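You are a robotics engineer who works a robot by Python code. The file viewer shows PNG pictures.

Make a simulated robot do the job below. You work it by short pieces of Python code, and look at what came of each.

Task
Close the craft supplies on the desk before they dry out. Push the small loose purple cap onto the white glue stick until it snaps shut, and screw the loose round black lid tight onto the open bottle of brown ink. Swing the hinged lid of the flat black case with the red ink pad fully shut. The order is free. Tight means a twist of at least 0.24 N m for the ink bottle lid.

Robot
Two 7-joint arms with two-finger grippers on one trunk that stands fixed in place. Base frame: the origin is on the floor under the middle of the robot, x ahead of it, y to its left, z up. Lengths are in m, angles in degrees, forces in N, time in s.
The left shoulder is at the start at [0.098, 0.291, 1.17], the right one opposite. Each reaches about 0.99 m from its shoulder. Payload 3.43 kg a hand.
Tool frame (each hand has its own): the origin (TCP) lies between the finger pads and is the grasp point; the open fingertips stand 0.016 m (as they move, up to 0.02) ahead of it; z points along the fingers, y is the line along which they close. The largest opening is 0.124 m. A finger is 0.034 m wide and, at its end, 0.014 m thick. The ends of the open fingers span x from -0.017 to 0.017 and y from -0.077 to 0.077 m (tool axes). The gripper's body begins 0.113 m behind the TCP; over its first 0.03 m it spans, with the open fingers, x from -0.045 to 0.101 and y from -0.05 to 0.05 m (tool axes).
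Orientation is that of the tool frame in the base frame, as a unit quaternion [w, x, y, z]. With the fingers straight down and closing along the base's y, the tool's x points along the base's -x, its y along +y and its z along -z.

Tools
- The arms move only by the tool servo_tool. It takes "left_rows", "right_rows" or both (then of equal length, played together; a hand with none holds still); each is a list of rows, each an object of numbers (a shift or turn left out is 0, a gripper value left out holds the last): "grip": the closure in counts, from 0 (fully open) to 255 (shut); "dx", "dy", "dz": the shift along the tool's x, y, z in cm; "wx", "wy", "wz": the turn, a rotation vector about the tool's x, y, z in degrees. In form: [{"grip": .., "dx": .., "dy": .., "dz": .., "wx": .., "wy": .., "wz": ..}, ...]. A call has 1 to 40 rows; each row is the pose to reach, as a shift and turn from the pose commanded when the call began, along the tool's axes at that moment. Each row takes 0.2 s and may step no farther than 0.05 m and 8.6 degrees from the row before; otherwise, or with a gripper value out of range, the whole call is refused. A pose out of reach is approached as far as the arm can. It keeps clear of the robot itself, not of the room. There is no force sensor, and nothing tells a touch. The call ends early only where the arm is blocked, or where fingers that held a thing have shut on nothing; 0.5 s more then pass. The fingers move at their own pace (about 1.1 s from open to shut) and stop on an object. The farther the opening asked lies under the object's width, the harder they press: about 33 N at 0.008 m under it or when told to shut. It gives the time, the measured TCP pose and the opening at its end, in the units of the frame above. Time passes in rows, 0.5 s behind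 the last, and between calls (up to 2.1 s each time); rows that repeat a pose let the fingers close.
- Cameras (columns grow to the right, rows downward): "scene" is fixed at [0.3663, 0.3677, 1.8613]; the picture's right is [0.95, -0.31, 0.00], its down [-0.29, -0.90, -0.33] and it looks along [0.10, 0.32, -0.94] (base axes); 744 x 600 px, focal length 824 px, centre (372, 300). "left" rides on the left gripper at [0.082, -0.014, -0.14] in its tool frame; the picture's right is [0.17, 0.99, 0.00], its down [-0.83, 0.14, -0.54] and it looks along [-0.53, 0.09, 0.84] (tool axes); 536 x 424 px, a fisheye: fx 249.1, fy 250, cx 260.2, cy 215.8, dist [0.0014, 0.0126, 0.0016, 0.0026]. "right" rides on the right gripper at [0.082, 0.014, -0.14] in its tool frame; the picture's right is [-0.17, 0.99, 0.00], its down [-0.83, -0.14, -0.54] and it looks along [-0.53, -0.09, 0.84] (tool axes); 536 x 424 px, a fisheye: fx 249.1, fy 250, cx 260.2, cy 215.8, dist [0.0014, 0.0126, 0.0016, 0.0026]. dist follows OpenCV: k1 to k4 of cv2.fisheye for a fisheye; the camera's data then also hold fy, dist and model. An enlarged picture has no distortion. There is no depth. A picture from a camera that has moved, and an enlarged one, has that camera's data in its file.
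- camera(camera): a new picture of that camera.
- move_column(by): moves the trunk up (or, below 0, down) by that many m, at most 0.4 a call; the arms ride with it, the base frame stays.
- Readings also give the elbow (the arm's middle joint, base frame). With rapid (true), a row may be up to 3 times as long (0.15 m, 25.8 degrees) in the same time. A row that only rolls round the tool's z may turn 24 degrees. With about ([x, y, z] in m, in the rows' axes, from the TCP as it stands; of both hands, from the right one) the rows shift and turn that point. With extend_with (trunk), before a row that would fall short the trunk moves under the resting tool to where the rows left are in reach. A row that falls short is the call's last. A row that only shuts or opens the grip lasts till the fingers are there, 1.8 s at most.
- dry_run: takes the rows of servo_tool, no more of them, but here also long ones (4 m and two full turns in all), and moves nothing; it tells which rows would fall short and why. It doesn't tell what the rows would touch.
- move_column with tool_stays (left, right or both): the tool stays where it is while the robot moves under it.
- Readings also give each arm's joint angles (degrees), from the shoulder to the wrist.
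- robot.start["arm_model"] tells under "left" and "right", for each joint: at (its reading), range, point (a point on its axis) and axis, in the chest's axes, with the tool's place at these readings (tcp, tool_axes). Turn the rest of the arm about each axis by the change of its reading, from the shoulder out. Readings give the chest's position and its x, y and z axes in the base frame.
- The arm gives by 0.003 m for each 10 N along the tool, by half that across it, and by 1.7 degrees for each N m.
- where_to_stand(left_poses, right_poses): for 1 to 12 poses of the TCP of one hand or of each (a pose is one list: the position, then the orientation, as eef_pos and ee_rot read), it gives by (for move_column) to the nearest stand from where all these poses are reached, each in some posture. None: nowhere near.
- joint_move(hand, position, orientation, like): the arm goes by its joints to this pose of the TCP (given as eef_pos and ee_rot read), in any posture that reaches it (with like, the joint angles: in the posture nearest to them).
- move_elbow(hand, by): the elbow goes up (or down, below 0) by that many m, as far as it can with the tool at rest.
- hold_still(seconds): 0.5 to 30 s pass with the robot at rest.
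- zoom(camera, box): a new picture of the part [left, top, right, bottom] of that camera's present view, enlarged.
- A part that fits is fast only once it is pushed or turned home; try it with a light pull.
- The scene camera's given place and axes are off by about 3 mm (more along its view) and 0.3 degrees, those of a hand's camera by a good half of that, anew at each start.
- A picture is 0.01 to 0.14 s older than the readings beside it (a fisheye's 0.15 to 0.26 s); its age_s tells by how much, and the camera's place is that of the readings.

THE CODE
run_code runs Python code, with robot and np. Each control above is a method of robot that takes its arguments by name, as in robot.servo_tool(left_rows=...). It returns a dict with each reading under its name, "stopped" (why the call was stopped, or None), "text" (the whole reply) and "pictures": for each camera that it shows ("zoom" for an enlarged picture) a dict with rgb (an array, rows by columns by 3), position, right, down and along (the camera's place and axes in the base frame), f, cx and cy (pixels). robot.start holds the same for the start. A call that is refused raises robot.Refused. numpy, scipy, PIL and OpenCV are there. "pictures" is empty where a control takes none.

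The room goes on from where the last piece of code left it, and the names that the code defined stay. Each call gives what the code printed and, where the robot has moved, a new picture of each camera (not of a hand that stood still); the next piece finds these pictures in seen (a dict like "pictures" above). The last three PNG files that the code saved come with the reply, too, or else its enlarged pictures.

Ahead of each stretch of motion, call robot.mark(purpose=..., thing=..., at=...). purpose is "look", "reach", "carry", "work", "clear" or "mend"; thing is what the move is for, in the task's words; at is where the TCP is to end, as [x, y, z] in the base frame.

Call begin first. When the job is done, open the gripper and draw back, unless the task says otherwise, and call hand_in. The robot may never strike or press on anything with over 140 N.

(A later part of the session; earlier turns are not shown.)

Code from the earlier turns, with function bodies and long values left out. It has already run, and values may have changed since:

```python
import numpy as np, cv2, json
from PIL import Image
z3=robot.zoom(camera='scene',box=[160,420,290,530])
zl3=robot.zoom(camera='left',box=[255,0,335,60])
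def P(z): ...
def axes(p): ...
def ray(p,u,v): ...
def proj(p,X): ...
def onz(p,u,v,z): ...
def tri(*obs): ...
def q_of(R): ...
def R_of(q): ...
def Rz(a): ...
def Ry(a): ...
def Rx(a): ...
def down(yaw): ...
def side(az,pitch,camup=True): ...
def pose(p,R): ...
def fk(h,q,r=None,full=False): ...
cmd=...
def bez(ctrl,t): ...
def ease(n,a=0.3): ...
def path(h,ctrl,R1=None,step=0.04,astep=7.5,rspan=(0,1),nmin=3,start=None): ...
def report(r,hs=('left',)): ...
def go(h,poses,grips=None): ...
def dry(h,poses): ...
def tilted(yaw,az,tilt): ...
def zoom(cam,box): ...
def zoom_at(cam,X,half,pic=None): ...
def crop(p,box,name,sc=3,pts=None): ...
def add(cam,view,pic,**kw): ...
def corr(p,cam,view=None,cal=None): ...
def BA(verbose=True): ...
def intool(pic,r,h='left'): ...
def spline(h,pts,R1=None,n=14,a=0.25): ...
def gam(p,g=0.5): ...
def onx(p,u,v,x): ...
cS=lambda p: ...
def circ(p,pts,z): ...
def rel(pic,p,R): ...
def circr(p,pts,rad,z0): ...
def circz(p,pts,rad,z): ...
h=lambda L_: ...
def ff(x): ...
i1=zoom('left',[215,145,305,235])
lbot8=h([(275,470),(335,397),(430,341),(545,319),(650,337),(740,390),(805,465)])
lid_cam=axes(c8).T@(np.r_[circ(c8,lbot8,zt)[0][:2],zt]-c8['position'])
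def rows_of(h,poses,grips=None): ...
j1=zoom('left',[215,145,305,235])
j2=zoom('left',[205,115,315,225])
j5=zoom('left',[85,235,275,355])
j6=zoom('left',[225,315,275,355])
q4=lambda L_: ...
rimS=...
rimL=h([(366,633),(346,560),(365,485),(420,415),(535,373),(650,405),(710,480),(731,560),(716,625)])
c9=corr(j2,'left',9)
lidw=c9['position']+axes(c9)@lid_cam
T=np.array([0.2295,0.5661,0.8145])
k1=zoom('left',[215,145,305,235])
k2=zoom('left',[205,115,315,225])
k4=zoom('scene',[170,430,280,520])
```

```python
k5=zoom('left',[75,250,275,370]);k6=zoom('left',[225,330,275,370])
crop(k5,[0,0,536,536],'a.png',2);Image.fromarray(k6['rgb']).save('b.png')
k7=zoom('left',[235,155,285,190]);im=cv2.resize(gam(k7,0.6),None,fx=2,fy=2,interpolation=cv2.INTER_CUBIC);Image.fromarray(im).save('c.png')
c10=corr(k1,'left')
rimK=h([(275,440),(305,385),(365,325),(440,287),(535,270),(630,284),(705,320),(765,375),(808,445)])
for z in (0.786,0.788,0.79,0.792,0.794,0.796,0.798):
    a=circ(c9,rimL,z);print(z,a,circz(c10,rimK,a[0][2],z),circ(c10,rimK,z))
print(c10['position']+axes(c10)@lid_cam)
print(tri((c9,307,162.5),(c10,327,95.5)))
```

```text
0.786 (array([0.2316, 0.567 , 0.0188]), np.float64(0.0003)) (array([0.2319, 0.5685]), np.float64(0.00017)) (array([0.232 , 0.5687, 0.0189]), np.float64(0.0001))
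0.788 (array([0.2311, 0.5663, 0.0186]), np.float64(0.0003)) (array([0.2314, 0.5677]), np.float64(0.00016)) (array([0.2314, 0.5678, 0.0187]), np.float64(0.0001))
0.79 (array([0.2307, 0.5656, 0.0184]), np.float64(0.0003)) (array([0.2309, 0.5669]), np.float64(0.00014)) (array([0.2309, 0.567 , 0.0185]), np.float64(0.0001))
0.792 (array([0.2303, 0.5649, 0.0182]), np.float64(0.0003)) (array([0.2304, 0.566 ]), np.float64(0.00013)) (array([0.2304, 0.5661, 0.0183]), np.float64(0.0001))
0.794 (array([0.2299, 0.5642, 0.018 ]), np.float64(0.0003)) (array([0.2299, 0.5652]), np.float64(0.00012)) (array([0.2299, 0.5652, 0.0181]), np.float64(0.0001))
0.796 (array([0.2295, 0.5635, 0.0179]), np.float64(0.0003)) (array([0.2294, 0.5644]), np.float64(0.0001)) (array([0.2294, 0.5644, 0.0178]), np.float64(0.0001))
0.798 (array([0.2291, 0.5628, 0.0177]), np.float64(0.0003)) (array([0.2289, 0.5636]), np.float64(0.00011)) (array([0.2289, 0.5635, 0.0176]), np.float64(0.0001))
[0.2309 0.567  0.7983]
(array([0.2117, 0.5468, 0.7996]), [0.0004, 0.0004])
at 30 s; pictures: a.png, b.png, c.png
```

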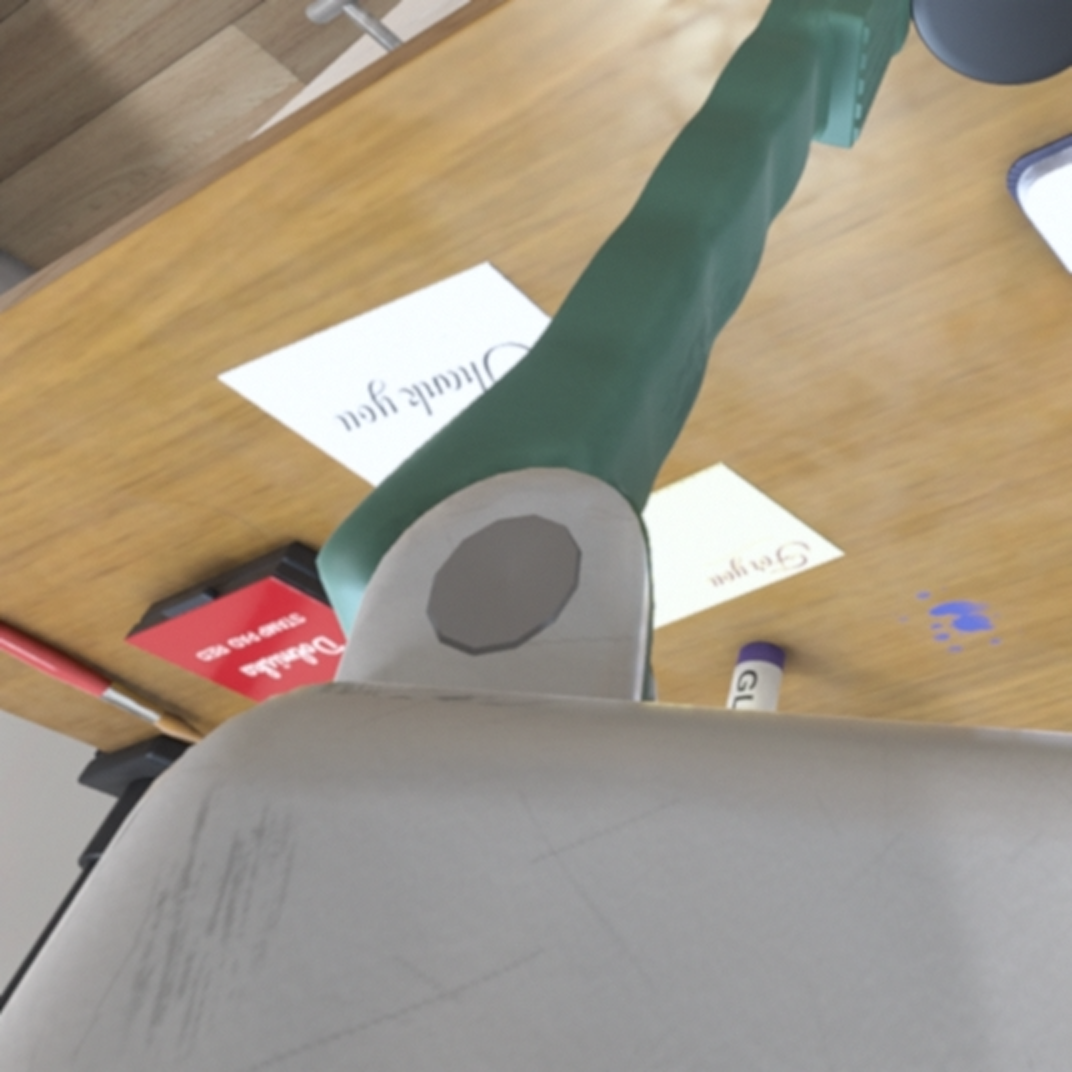

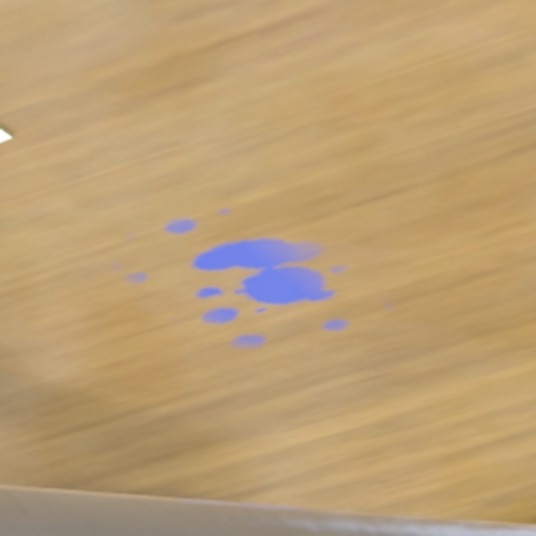

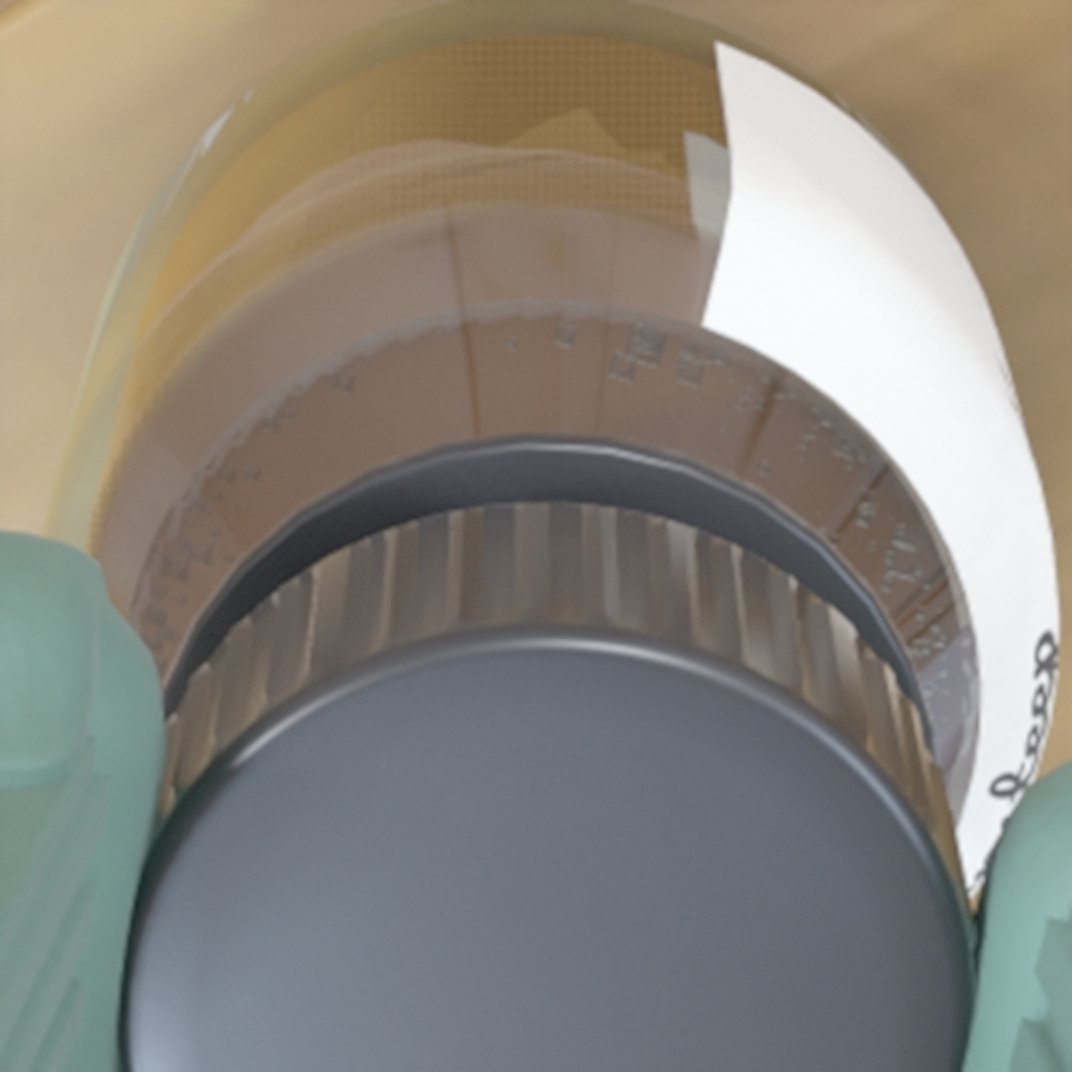

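```python
add('left',10,k5,t_w1=(244,130.5),t_w3=(108.5,188.5),t_y1=(361,231.5),t_y2=(423,276.5),cFL=(135,288))
add('left',10,k6,t_s1=(335,325),t_s2=(249,341),t_s3=(220,316))
add('left',10,k7,labA=(351.5,163.5))
k8=zoom('left',[170,100,370,300]);k9=zoom('scene',[140,380,320,525])
def ortho(p,x0,x1,y0,y1,res,z):
    xs=np.arange(x0,x1,res);ys=np.arange(y1,y0,-res);X,Y=np.meshgrid(xs,ys)
    uv=proj(p,np.c_[X.ravel(),Y.ravel(),np.full(X.size,z)]).astype(np.float32)-0.5
    return cv2.remap(P(p)['rgb'],uv[:,0].reshape(X.shape),uv[:,1].reshape(X.shape),cv2.INTER_CUBIC)
PT,zt=BA(False);print(zt,PT['labA'],PT['labB'])
box=(0.15,0.33,0.51,0.67,0.0003,zt)
o1=ortho(cS(z3),*box);o2=ortho(corr(k8,'left',10),*box);o3=ortho(corr(j2,'left',9),*box);o4=ortho(cS(k9),*box)
def hp(o):
    g=cv2.cvtColor(o,cv2.COLOR_RGB2GRAY).astype(np.float32)+1
    return np.clip(128+1800*(cv2.GaussianBlur(g,(0,0),1.5)/cv2.GaussianBlur(g,(0,0),8)-1),0,255).astype(np.uint8)
Image.fromarray(np.vstack([np.hstack([o1,o2]),np.hstack([o4,o3])])).save('a.png')
Image.fromarray(np.vstack([np.hstack([hp(o1),hp(o2)]),np.hstack([hp(o4),hp(o3)])])).save('b.png')
```

```text
0.7418122875988469 [0.2138 0.5521 0.7821] [0.2472 0.5795 0.7821]
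at 30 s; pictures: a.png, b.png
```

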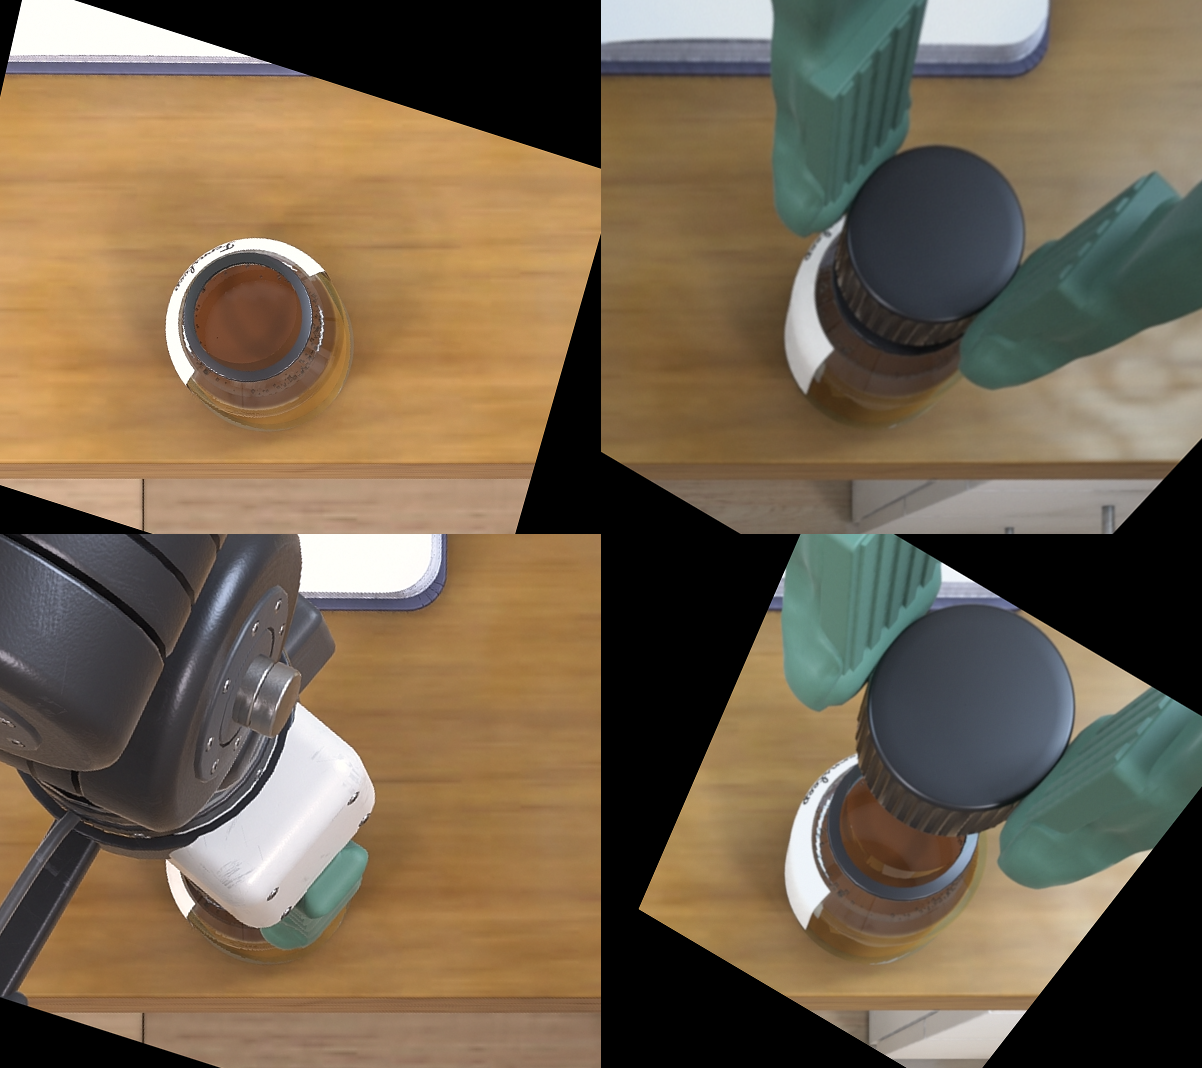

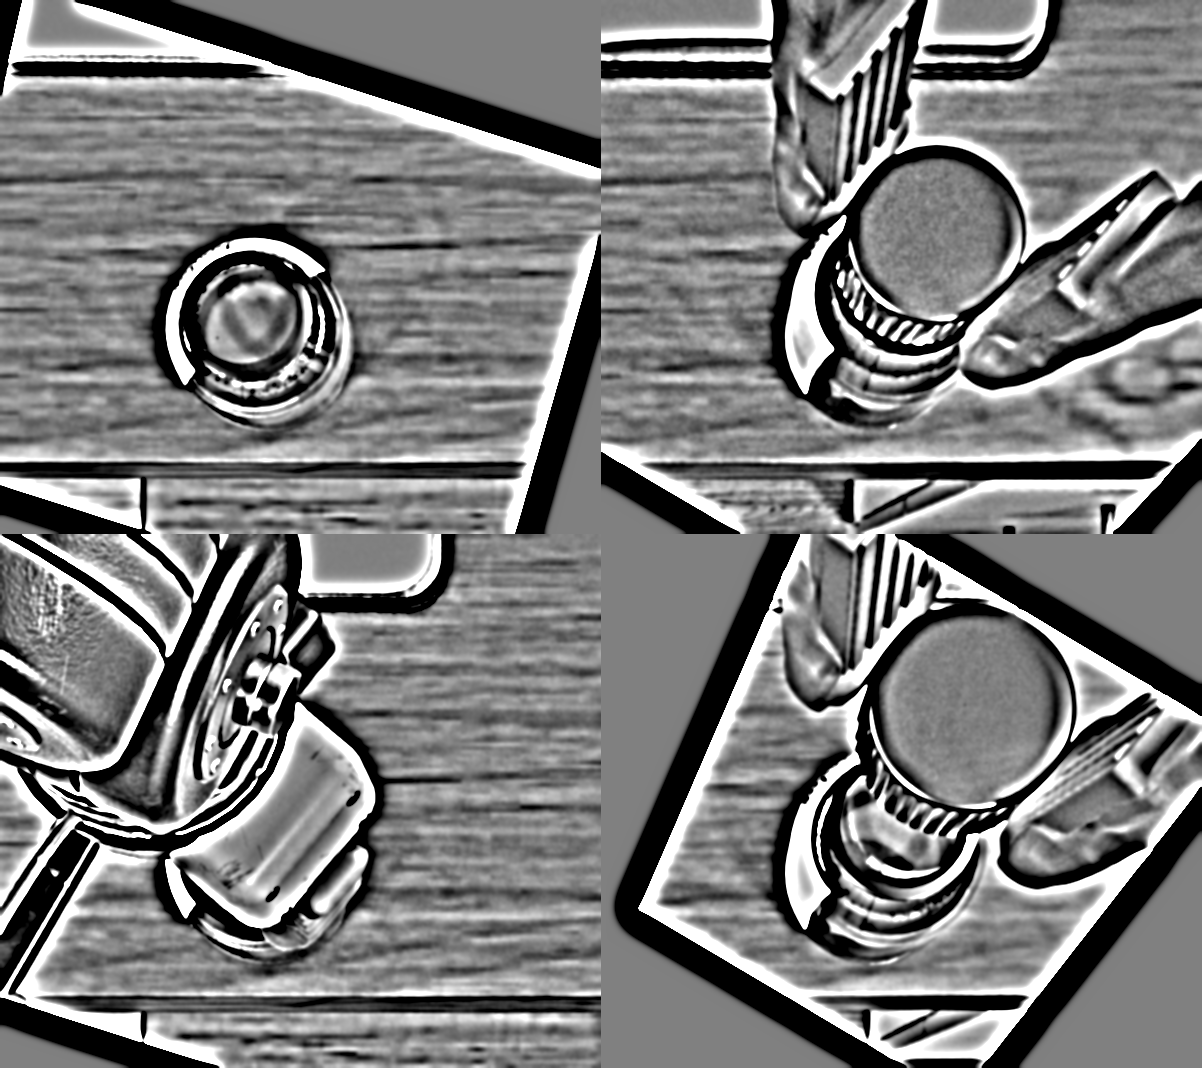

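```python
def shift(a,b,bx,m=10):
    x0,y0,x1,y1=bx;t=a[y0:y1,x0:x1];im=b[y0-m:y1+m,x0-m:x1+m]
    c=cv2.matchTemplate(im,t,cv2.TM_CCOEFF_NORMED);j,i=np.unravel_index(c.argmax(),c.shape);return (int(i-m),int(j-m),round(float(c.max()),2))
for bx in [(15,90,150,230),(15,230,140,440),(80,250,150,380),(350,390,440,450)]:
    print(bx,shift(hp(o1),hp(o2),bx),shift(hp(o1),hp(o3),bx))
print(shift(hp(o4),hp(o2),(470,15,585,160)))
c9=corr(j2,'left',9);c10=corr(k1,'left',10)
for z in (0.786,0.788,0.79,0.792,0.794,0.798):
    print(z,circ(cS(z3),rimS,z)[0],circ(c9,rimL,z)[0],circ(c10,rimK,z)[0])
c8=corr(i1,'left',8);cc=circ(c8,lbot8,zt)[0]
lid_cam=axes(c8).T@(np.r_[cc[:2],zt]-c8['position']);print(cc)
print('lid',c10['position']+axes(c10)@lid_cam)
```

```text
(15, 90, 150, 230) (0, 2, 0.95) (9, 1, 0.02)
(15, 230, 140, 440) (1, 1, 0.96) (5, 0, 0.21)
(80, 250, 150, 380) (1, 1, 0.97) (4, 1, 0.69)
(350, 390, 440, 450) (-10, 2, 0.35) (-3, -1, 0.75)
(-1, 1, 0.79)
0.786 [0.2298 0.5671 0.0186] [0.2313 0.5674 0.0188] [0.2316 0.5679 0.0189]
0.788 [0.2301 0.5667 0.0185] [0.2309 0.5667 0.0186] [0.2311 0.567  0.0187]
0.79 [0.2303 0.5663 0.0185] [0.2305 0.5661 0.0184] [0.2306 0.5662 0.0185]
0.792 [0.2306 0.566  0.0185] [0.2301 0.5654 0.0182] [0.2301 0.5653 0.0182]
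0.794 [0.2308 0.5656 0.0184] [0.2296 0.5647 0.0181] [0.2296 0.5644 0.018 ]
0.798 [0.2313 0.5649 0.0184] [0.2288 0.5633 0.0177] [0.2286 0.5627 0.0176]
[0.4809 0.8603 0.0186]
lid [0.2307 0.5664 0.7979]
at 30 s; pictures: none, as the robot has not moved
```

```python
yaw=50.
def turn(by,dz=0.,rate=20,dxy=(0,0),grips=None):
    global yaw
    p0=cmd['left'][0].copy()
    for n in range(2,41):
        u=ease(n,0.25)
        if np.max(np.diff(np.r_[0,u]))*abs(by)<=rate:break
    ps=[(p0+np.array([dxy[0],dxy[1],dz])*a,down(yaw-by*a)) for a in u]
    r=go('left',ps,grips);yaw-=by;return r
def look(tag=None):
    a=zoom('left',[205,125,315,235]);b=zoom('scene',[170,430,280,520])
    crop(a,[0,0,536,536],'c.png',2);Image.fromarray(b['rgb']).save('b.png');return a,b
robot.mark(purpose='work',thing='round black lid',at=cmd['left'][0].tolist())
r=turn(150)
m1=look()
```

```text
left t 32.2 pos [0.2297 0.5637 0.8182] err mm [ 0.2 -2.4  3.7] rot err [-0.22  0.26  0.18] w 0.0361 q [58.0, 120.8, -62.0, 138.3, -46.3, -3.6, 14.5] elbow [0.0463, 0.6351, 1.3345] chest [0.0809, -0.001, 1.1815]
at 32 s; pictures: scene, left, c.png, b.png
```

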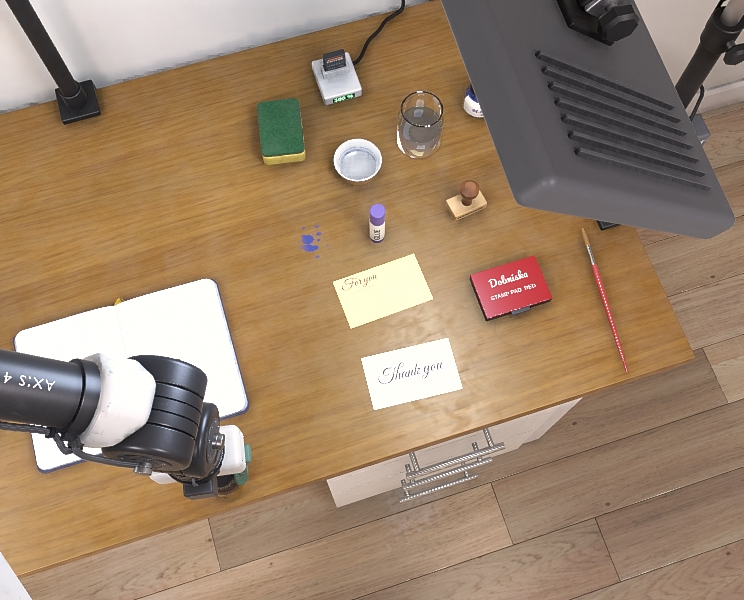

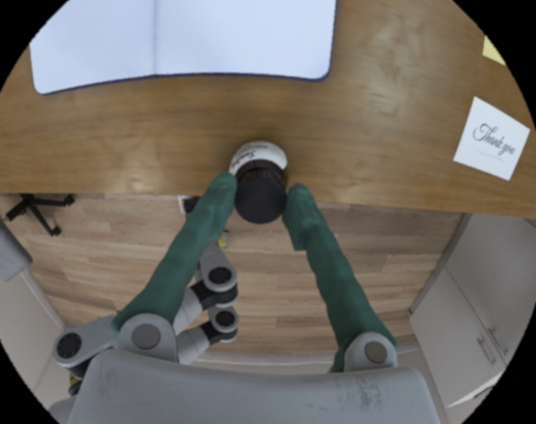

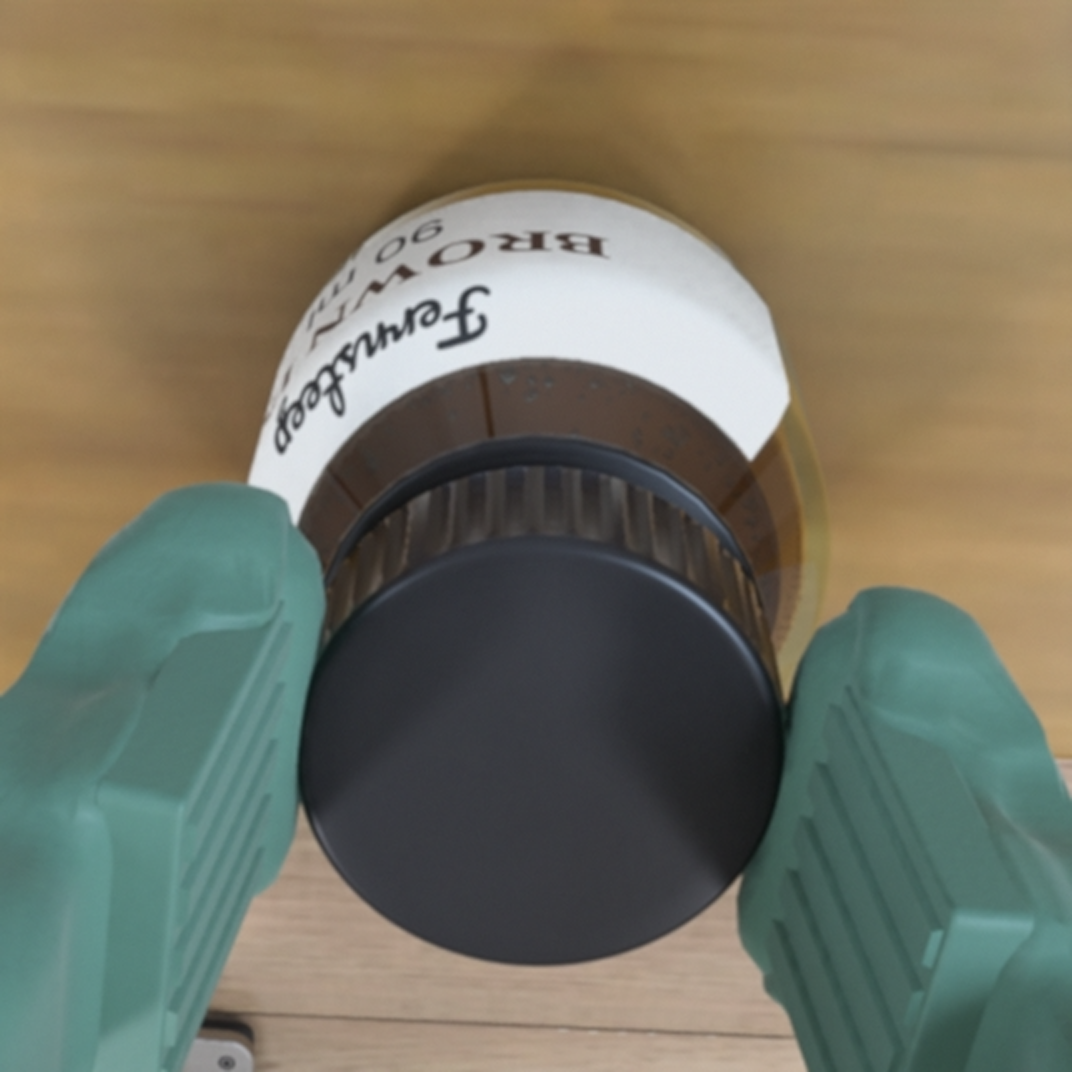

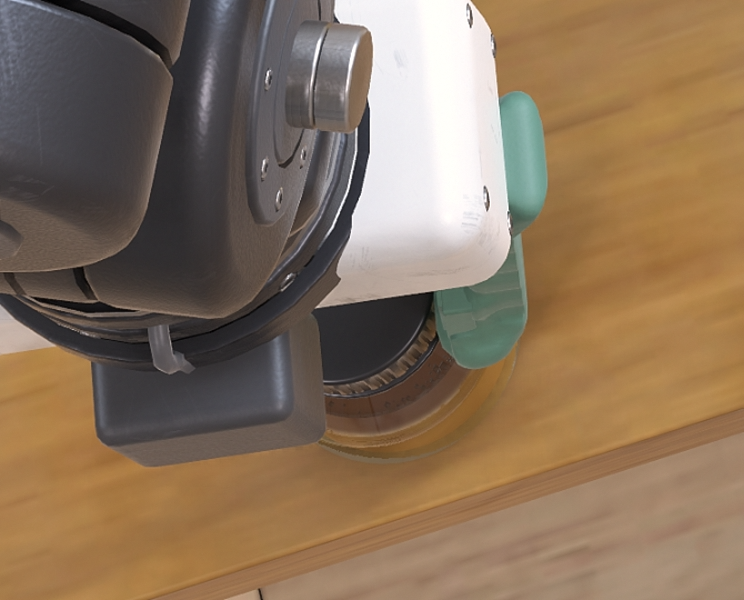

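```python
BC=np.array([0.2305,0.5662])
def ang(X,c=None):
    c=BC if c is None else c
    return np.degrees(np.arctan2(X[1]-c[1],X[0]-c[0]))
print('A0',ang(PT['labA']),'B0',ang(PT['labB']))
c=corr(m1[0],'left')
rimM=h([(335,560),(385,490),(460,447),(535,434),(620,447),(690,490),(745,560)])
rc=circz(c,rimM,0.0185,0.790);print('rim',rc)
X=onz(c,375,230.5,0.7821);print(X,ang(X,rc[0]))
lb=h([(328,588),(380,522),(450,482),(535,466),(620,479),(695,520),(750,580)])
for z in (0.794,0.795,0.796,0.797):print(z,circz(c,lb,0.0186,z))
print(c['position']+axes(c)@lid_cam)
```

```text
A0 -139.80234946271807 B0 38.626770510565976
rim (array([0.229 , 0.5648]), np.float64(0.0003))
[0.2463 0.5779 0.7821] 37.147831083596685
0.794 (array([0.2291, 0.5638]), np.float64(0.00021))
0.795 (array([0.2291, 0.5642]), np.float64(0.00016))
0.796 (array([0.2291, 0.5646]), np.float64(0.00011))
0.797 (array([0.2291, 0.565 ]), np.float64(0.00011))
[0.2291 0.5647 0.7969]
at 32 s; pictures: none, as the robot has not moved
```

```python
robot.mark(purpose='work',thing='round black lid',at=(cmd['left'][0]+[0,0,-0.002]).tolist())
r=turn(180,-0.002)
m2=look()
print(r['text'])
```

```text
left t 34.7 pos [0.2295 0.5647 0.8165] err mm [ 0.  -1.4  4. ] rot err [ 0.06 -0.25 -0.14] w 0.0361 q [56.7, 121.1, -61.8, 138.2, -44.9, -4.1, -165.9] elbow [0.0461, 0.634, 1.3376] chest [0.0809, -0.001, 1.1813]
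clock: 34.7
left_eef_pos: [0.2295, 0.5647, 0.8165]
left_ee_rot: [0.002, -0.642, 0.767, -0.001]
left_width: 0.0361
left_joint angles: [56.7, 121.1, -61.8, 138.2, -44.9, -4.1, -165.9]
left_elbow: [0.0461, 0.634, 1.3376]
right_eef_pos: [0.5112, 0.0145, 1.0607]
right_ee_rot: [0.002, 0.001, 1.0, 0.002]
right_width: 0.1239
right_joint angles: [169.6, -1.8, -112.0, 93.6, -62.8, 43.1, -172.5]
right_elbow: [0.3778, -0.2513, 1.4288]
left joints allow a turn about the tool's z of: [0.0, -330.0]
trunk travel left (down, up): [-0.321, 0.27]
chest position: [0.0809, -0.001, 1.1813]
chest axes: [[0.8227, 0.0006, -0.5684], [0.0, 1.0, 0.001], [0.5684, -0.0008, 0.8227]]
at 35 s; pictures: scene, left, c.png, b.png
```

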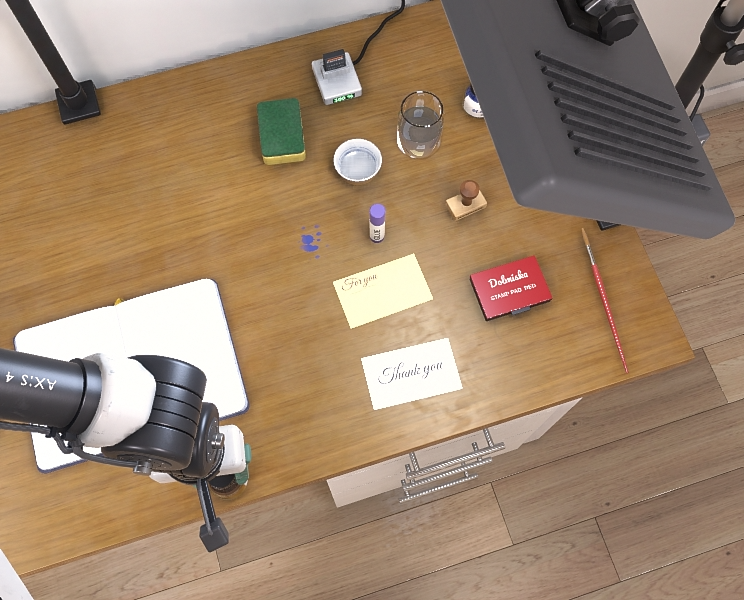

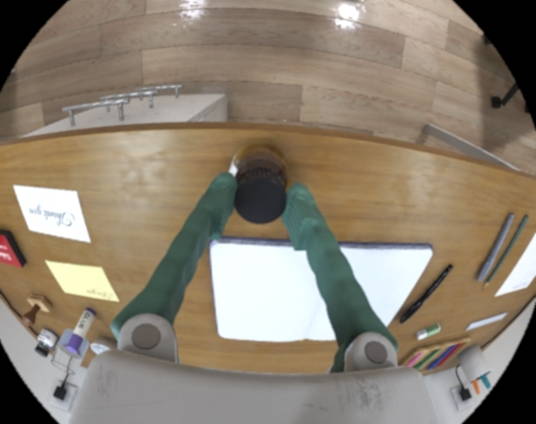

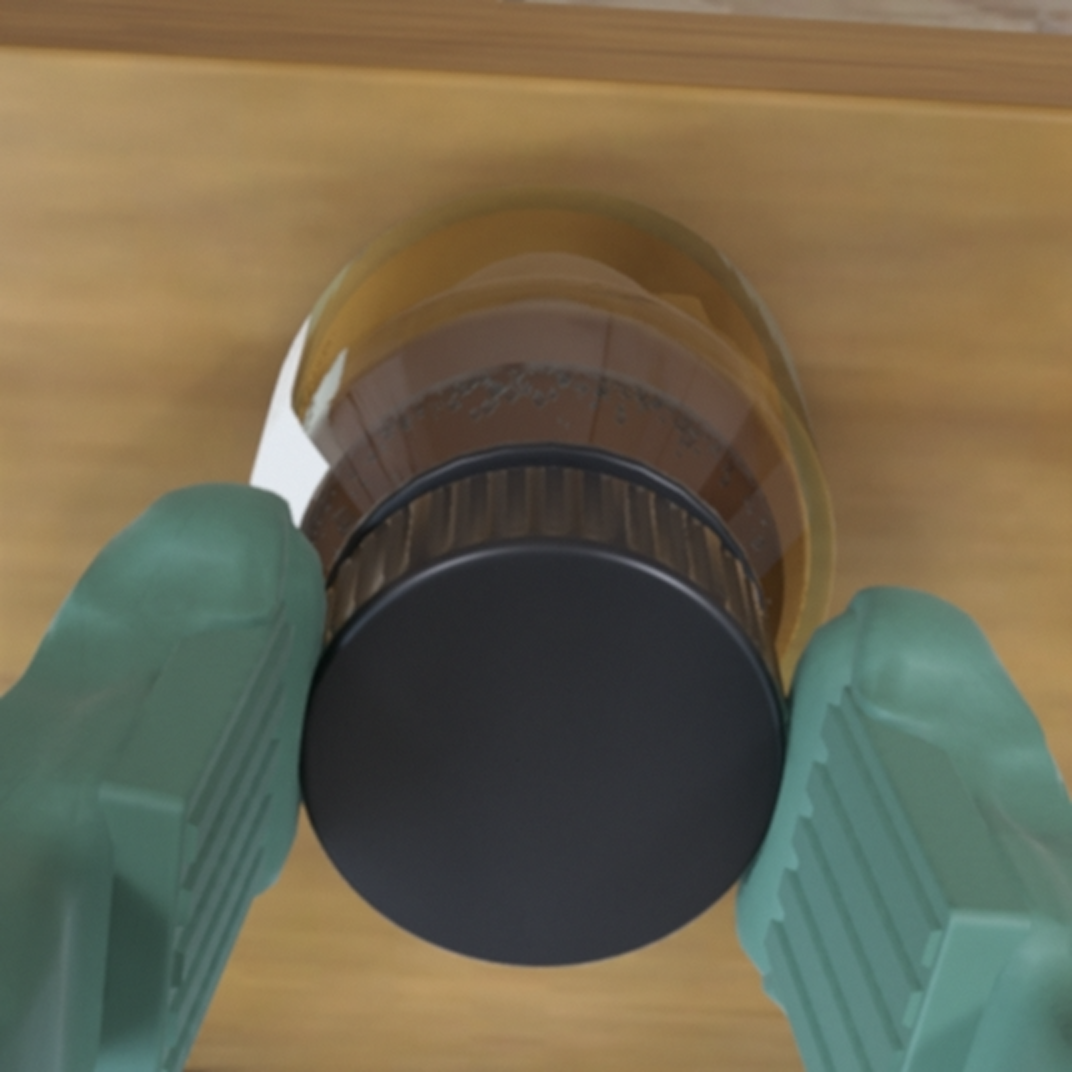

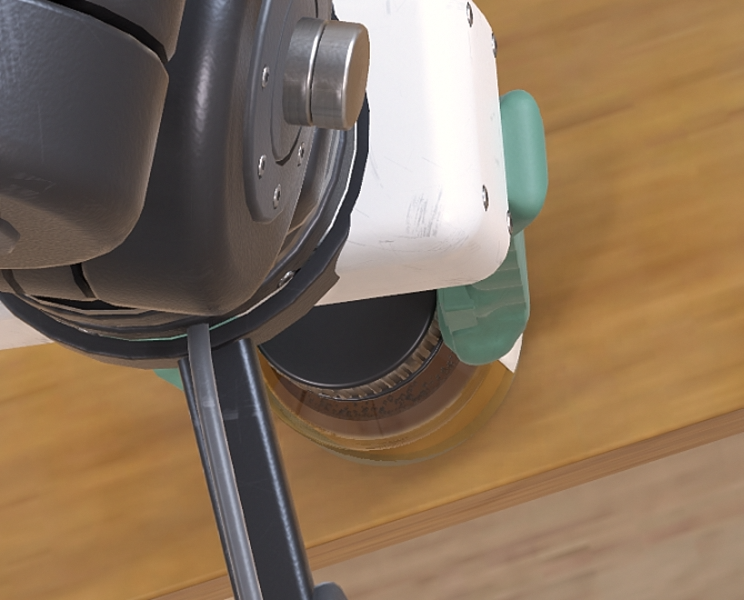

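```python
c=corr(m2[0],'left')
rimM2=h([(335,565),(385,498),(460,456),(540,443),(620,456),(690,497),(745,560)])
rc=circz(c,rimM2,0.0185,0.790);print('rim',rc)
X=onz(c,164.5,233.5,0.7821);print(X,ang(X,rc[0]),c['position']+axes(c)@lid_cam)
cmd['right']=[np.array([0.5110,0.0155,1.0607]),R_of([0.002,0.001,1.0,0.002])]
def resamp(h,ctrl,R1,n,rspan=(0,1),start=None):
    return path(h,ctrl,R1,step=9,astep=999,rspan=rspan,nmin=n,start=start)
for H in ([0.42,0.39,0.86],[0.42,0.39,0.95],[0.45,0.35,0.92]):
  for cu in (True,False):
    for az,pitch in ((70,0),(70,20),(55,20)):
        R=side(az,pitch,cu);Hh=np.array(H);pre=Hh-R[:,2]*0.07
        ps=path('right',[pre-R[:,2]*0.08,pre],R,step=0.045,astep=8.4)+[(Hh,R)]
        t=robot.dry_run(right_rows=rows_of('right',ps))['text']
        print(H,cu,az,pitch,len(ps),t[:230])
```

```text
rim (array([0.2315, 0.5681]), np.float64(0.00017))
[0.2486 0.5546 0.7821] -38.439142281666314 [0.2315 0.5681 0.7955]
[0.42, 0.39, 0.86] True 70 0 22 every row is in reach
[0.42, 0.39, 0.86] True 70 20 20 every row is in reach
[0.42, 0.39, 0.86] True 55 20 22 right hand would fall short: row 19 (row 19: the arm would meet the robot's body; short by 0.013 m and 5.0 degrees; another posture of the arm reaches the last pose; with extend_with the robot looks for a place from which the rows
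[0.42, 0.39, 0.86] False 70 0 18 right hand would fall short: row 9, 10, 11, 12, 13, 14, 15, 16, 17, 18 (row 9: the arm would meet the robot's body; short by 0.027 m and 7.0 degrees; another posture of the arm reaches the last pose; with extend_with the robot loo
[0.42, 0.39, 0.86] False 70 20 16 right hand would fall short: row 8, 9, 10, 11, 12, 13, 14, 15, 16 (row 8: the arm would meet the robot's body; short by 0.009 m and 2.0 degrees; another posture of the arm reaches the last pose; with extend_with the robot looks fo
[0.42, 0.39, 0.86] False 55 20 15 right hand would fall short: row 7, 8, 9, 10, 11, 12, 13, 14, 15 (row 7: the arm would meet the robot's body; short by 0.024 m and 5.0 degrees; the last pose is in reach with the trunk moved by -0.05 m; with extend_with the robot 
[0.42, 0.39, 0.95] True 70 0 22 every row is in reach
[0.42, 0.39, 0.95] True 70 20 20 right hand would fall short: row 20 (row 20: the arm would meet the robot's body; short by 0.012 m and 0.0 degrees; another posture of the arm reaches the last pose; with extend_with the robot looks for a place from which the rows
[0.42, 0.39, 0.95] True 55 20 22 right hand would fall short: row 17, 22 (row 17: the arm would meet the robot's body; short by 0.019 m and 7.0 degrees; another posture of the arm reaches the last pose; with extend_with the robot looks for a place from which the 
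[0.42, 0.39, 0.95] False 70 0 18 right hand would fall short: row 10, 11, 12, 13, 14, 15, 16, 17, 18 (row 10: the arm would meet the robot's body; short by 0.014 m and 4.0 degrees; another posture of the arm reaches the last pose; with extend_with the robot looks
[0.42, 0.39, 0.95] False 70 20 16 right hand would fall short: row 9, 10, 11, 12, 13, 14, 15, 16 (row 9: the arm would meet the robot's body; short by 0.02 m and 5.0 degrees; the last pose is in reach with the trunk moved by -0.05 m; with extend_with the robot loo
[0.42, 0.39, 0.95] False 55 20 15 right hand would fall short: row 7, 8, 9, 10, 11, 12, 13, 14, 15 (row 7: the arm would meet the robot's body; short by 0.007 m and 2.0 degrees; the last pose is in reach with the trunk moved by 0.05 m; with extend_with the robot l
[0.45, 0.35, 0.92] True 70 0 22 every row is in reach
[0.45, 0.35, 0.92] True 70 20 20 every row is in reach
[0.45, 0.35, 0.92] True 55 20 22 right hand would fall short: row 19 (row 19: the arm would meet the robot's body; short by 0.005 m and 2.0 degrees; another posture of the arm reaches the last pose; with extend_with the robot looks for a place from which the rows
[0.45, 0.35, 0.92] False 70 0 18 right hand would fall short: row 10, 11, 12, 13, 14, 15, 16, 17, 18 (row 10: the arm would meet the robot's body; short by 0.015 m and 5.0 degrees; another posture of the arm reaches the last pose; with extend_with the robot looks
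[0.45, 0.35, 0.92] False 70 20 16 right hand would fall short: row 8, 9, 10, 11, 12, 13, 14, 15, 16 (row 8: the arm would meet the robot's body; short by 0.003 m and 1.0 degrees; another posture of the arm reaches the last pose; with extend_with the robot looks fo
[0.45, 0.35, 0.92] False 55 20 15 right hand would fall short: row 8, 9, 10, 11, 12, 13, 14, 15 (row 8: the arm would meet the robot's body; short by 0.016 m and 4.0 degrees; another posture of the arm reaches the last pose; with extend_with the robot looks for a
at 35 s; pictures: scene
```

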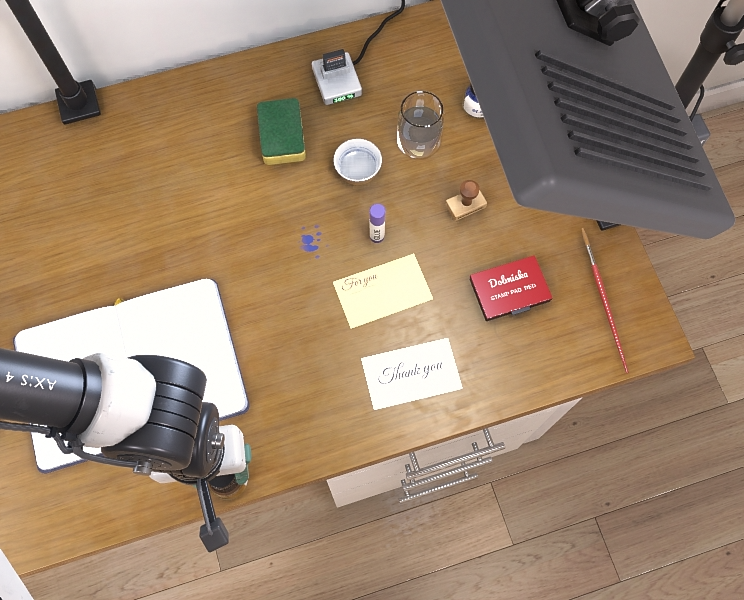

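```python
T=np.array([0.2295,0.5661,0.826])
robot.mark(purpose='work',thing='round black lid',at=T.tolist())
r=go('left',path('left',[T],nmin=4))
m3=look()
H=np.array([0.44,0.38,0.848])
def dual(az,pitch,yl,H):
    R=side(az,pitch);pre=H-R[:,2]*0.012
    pr=path('right',[pre-R[:,2]*0.14,pre],R,step=0.045,astep=8.4,rspan=(0,0.92))
    Hl=H+[0,0,0.0577]
    pl=resamp('left',[[0.2295,0.566,0.90],[0.47,0.56,0.906],Hl],down(yl),len(pr)-2,rspan=(0.05,0.95));pl+=[pl[-1]]*2
    return pl,pr,R
for az,pitch in ((70,0),(78,0),(85,0),(78,10)):
    pl,pr,R=dual(az,pitch,-170,H)
    pl2=pl+[pl[-1]]+[(pl[-1][0],down(-170-20*k)) for k in range(1,7)];pr2=pr+[(H,R)]*7
    print(az,pitch,len(pr),robot.dry_run(left_rows=rows_of('left',pl2),right_rows=rows_of('right',pr2))['text'])
```

```text
left t 35.7 pos [0.2301 0.5646 0.8242] err mm [ 0.6 -1.5 -1.8] rot err [ 0.07 -0.09  0.02] w 0.0361 q [56.9, 122.5, -60.9, 139.0, -45.2, -2.9, -165.3] elbow [0.0445, 0.6307, 1.3466] chest [0.0822, 0.0004, 1.1812]
70 0 22 every row is in reach
78 0 21 every row is in reach
85 0 21 every row is in reach
78 10 21 every row is in reach
at 36 s; pictures: scene, left, c.png, b.png
```

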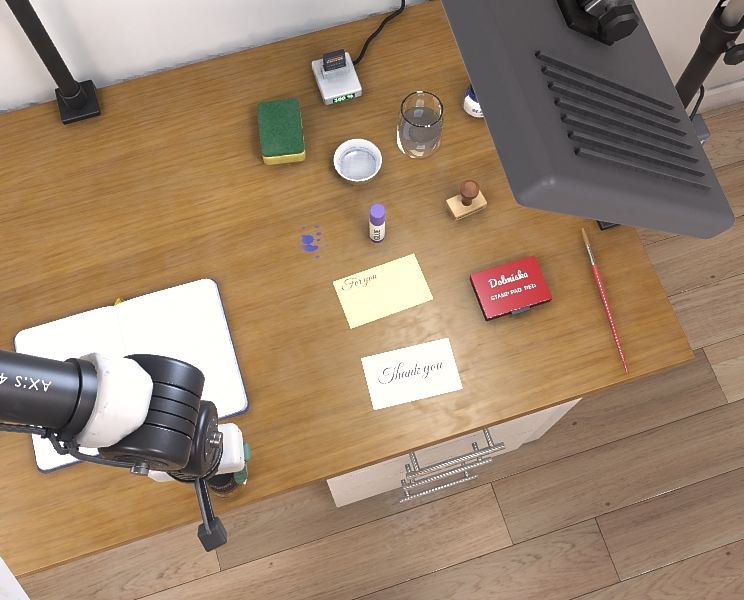

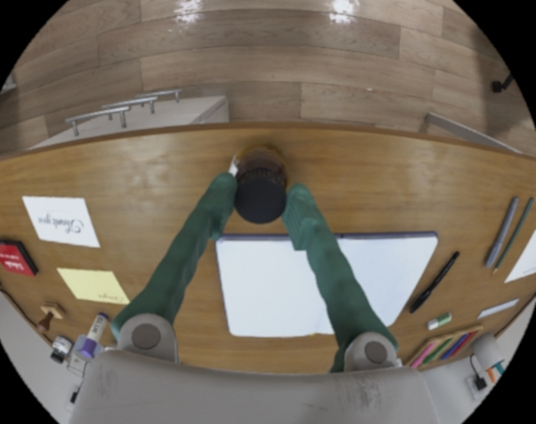

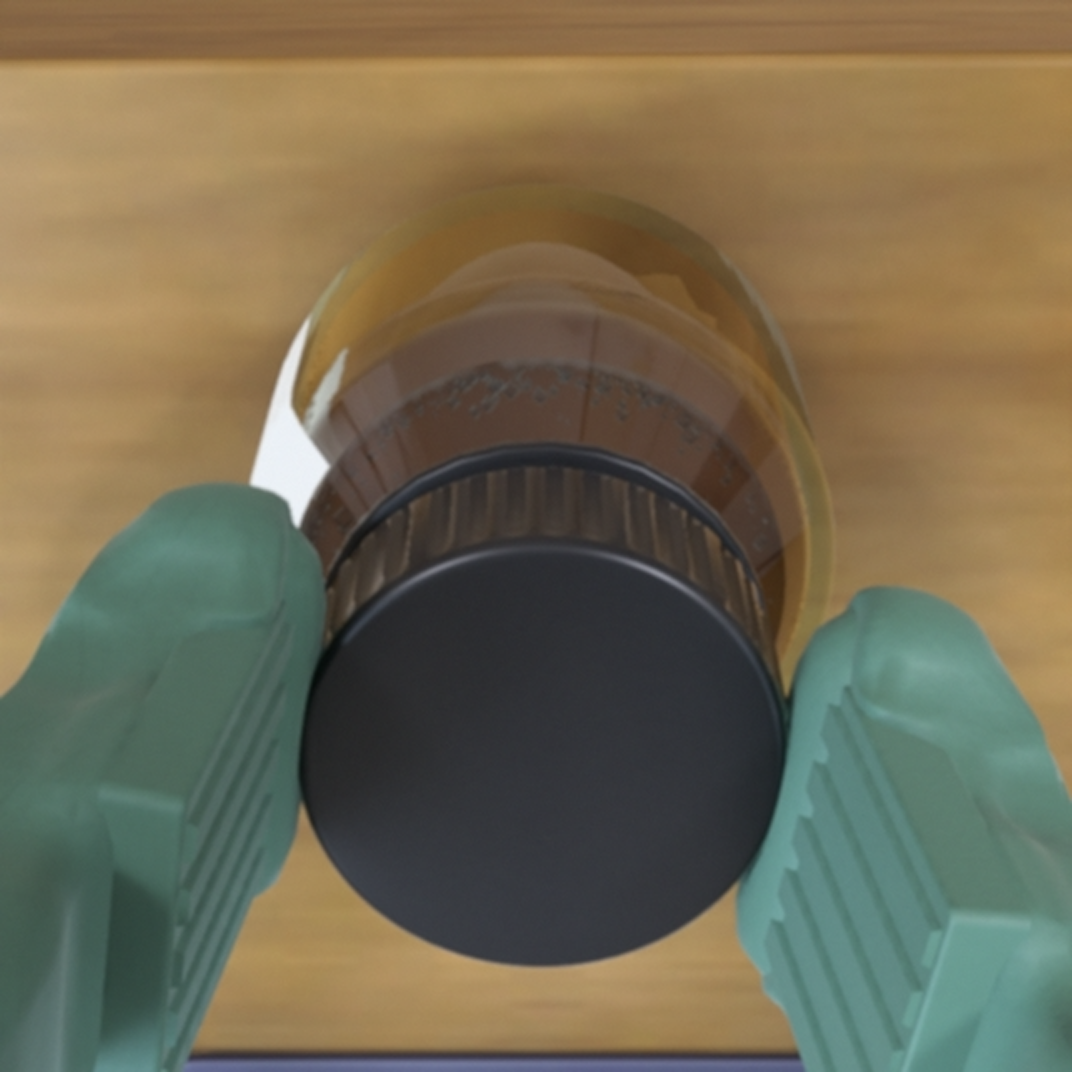

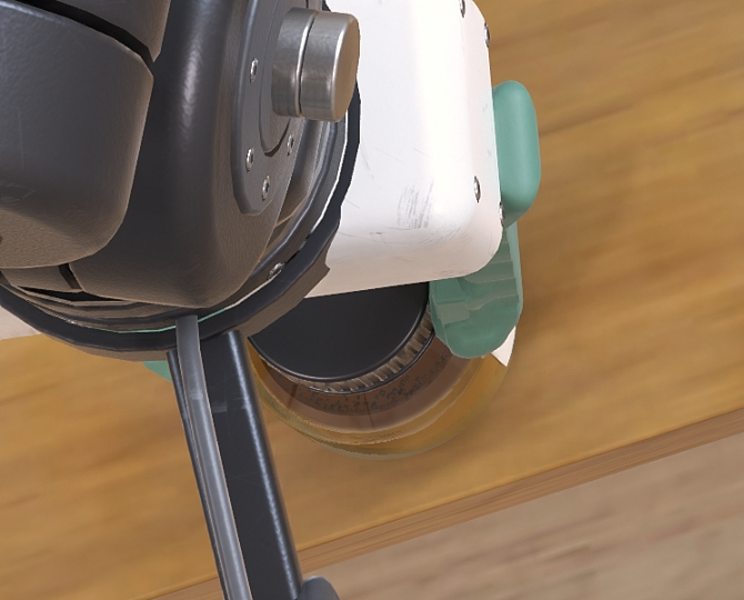

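```python
def go2(pl,pr,gl=None,gr=None):
    r=robot.servo_tool(left_rows=rows_of('left',pl,gl),right_rows=rows_of('right',pr,gr))
    cmd['left']=[np.array(pl[-1][0],float),pl[-1][1].copy()];cmd['right']=[np.array(pr[-1][0],float),pr[-1][1].copy()]
    report(r,('left','right'));return r
pl,pr,RR=dual(80,0,-190,H)
for (a,_),(b,Rb) in list(zip(pl,pr))[10:]:print((Rb.T@(a-[0,0,0.0577]-b)).round(3),end=' ')
t=robot.dry_run(left_rows=rows_of('left',pl),right_rows=rows_of('right',pr))['text'];print(t)
assert t.startswith('every')
robot.mark(purpose='carry',thing='bottle of brown ink',at=pl[-1][0].tolist())
r=go2(pl,pr);yaw=-190.
print(r['text'])
n1=zoom('right',[160,80,360,280]);n2=zoom('left',[160,70,360,270]);n3=zoom('scene',[330,470,460,600])
```

```text
[0.09  0.088 0.312] [0.063 0.061 0.279] [0.039 0.04  0.241] [0.02  0.024 0.199] [0.007 0.012 0.154] [-0.     0.003  0.111] [-0.003 -0.001  0.073] [-0.002 -0.001  0.043] [-0.    -0.     0.025] [-0.    -0.     0.015] [0.    0.    0.012] every row is in reach
left t 40.2 pos [0.4398 0.3793 0.9055] err mm [-0.2 -0.7 -0.2] rot err [0.13 0.22 0.02] w 0.0361 q [-0.8, 134.2, 26.0, 132.4, -53.6, 14.0, -29.6] elbow [0.284, 0.5561, 1.3808] chest [0.0822, 0.0004, 1.1815]
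right t 40.2 pos [0.4397 0.3678 0.8477] err mm [ 1.8 -0.4 -0.3] rot err [-0.29 -0.03 -0.04] w 0.1239 q [77.7, -5.2, -92.2, 80.5, 9.2, -2.8, -136.5] elbow [0.3576, -0.2258, 0.8916] chest [0.0822, 0.0004, 1.1815]
clock: 40.2
left_eef_pos: [0.4398, 0.3793, 0.9055]
left_ee_rot: [-0.001, 0.996, -0.087, -0.002]
left_width: 0.0361
left_joint angles: [-0.8, 134.2, 26.0, 132.4, -53.6, 14.0, -29.6]
left_elbow: [0.284, 0.5561, 1.3808]
right_eef_pos: [0.4397, 0.3678, 0.8477]
right_ee_rot: [-0.453, 0.543, 0.456, 0.541]
right_width: 0.1239
right_joint angles: [77.7, -5.2, -92.2, 80.5, 9.2, -2.8, -136.5]
right_elbow: [0.3576, -0.2258, 0.8916]
left joints allow a turn about the tool's z of: [140.0, -200.0]
right joints allow a turn about the tool's z of: [70.0, -70.0]
trunk travel left (down, up): [-0.321, 0.27]
chest position: [0.0822, 0.0004, 1.1815]
chest axes: [[0.8225, -0.0001, -0.5687], [0.0, 1.0, -0.0001], [0.5687, 0.0, 0.8225]]
at 40 s; pictures: scene, right, left, 304_zoom.png, 305_zoom.png, 306_zoom.png
```

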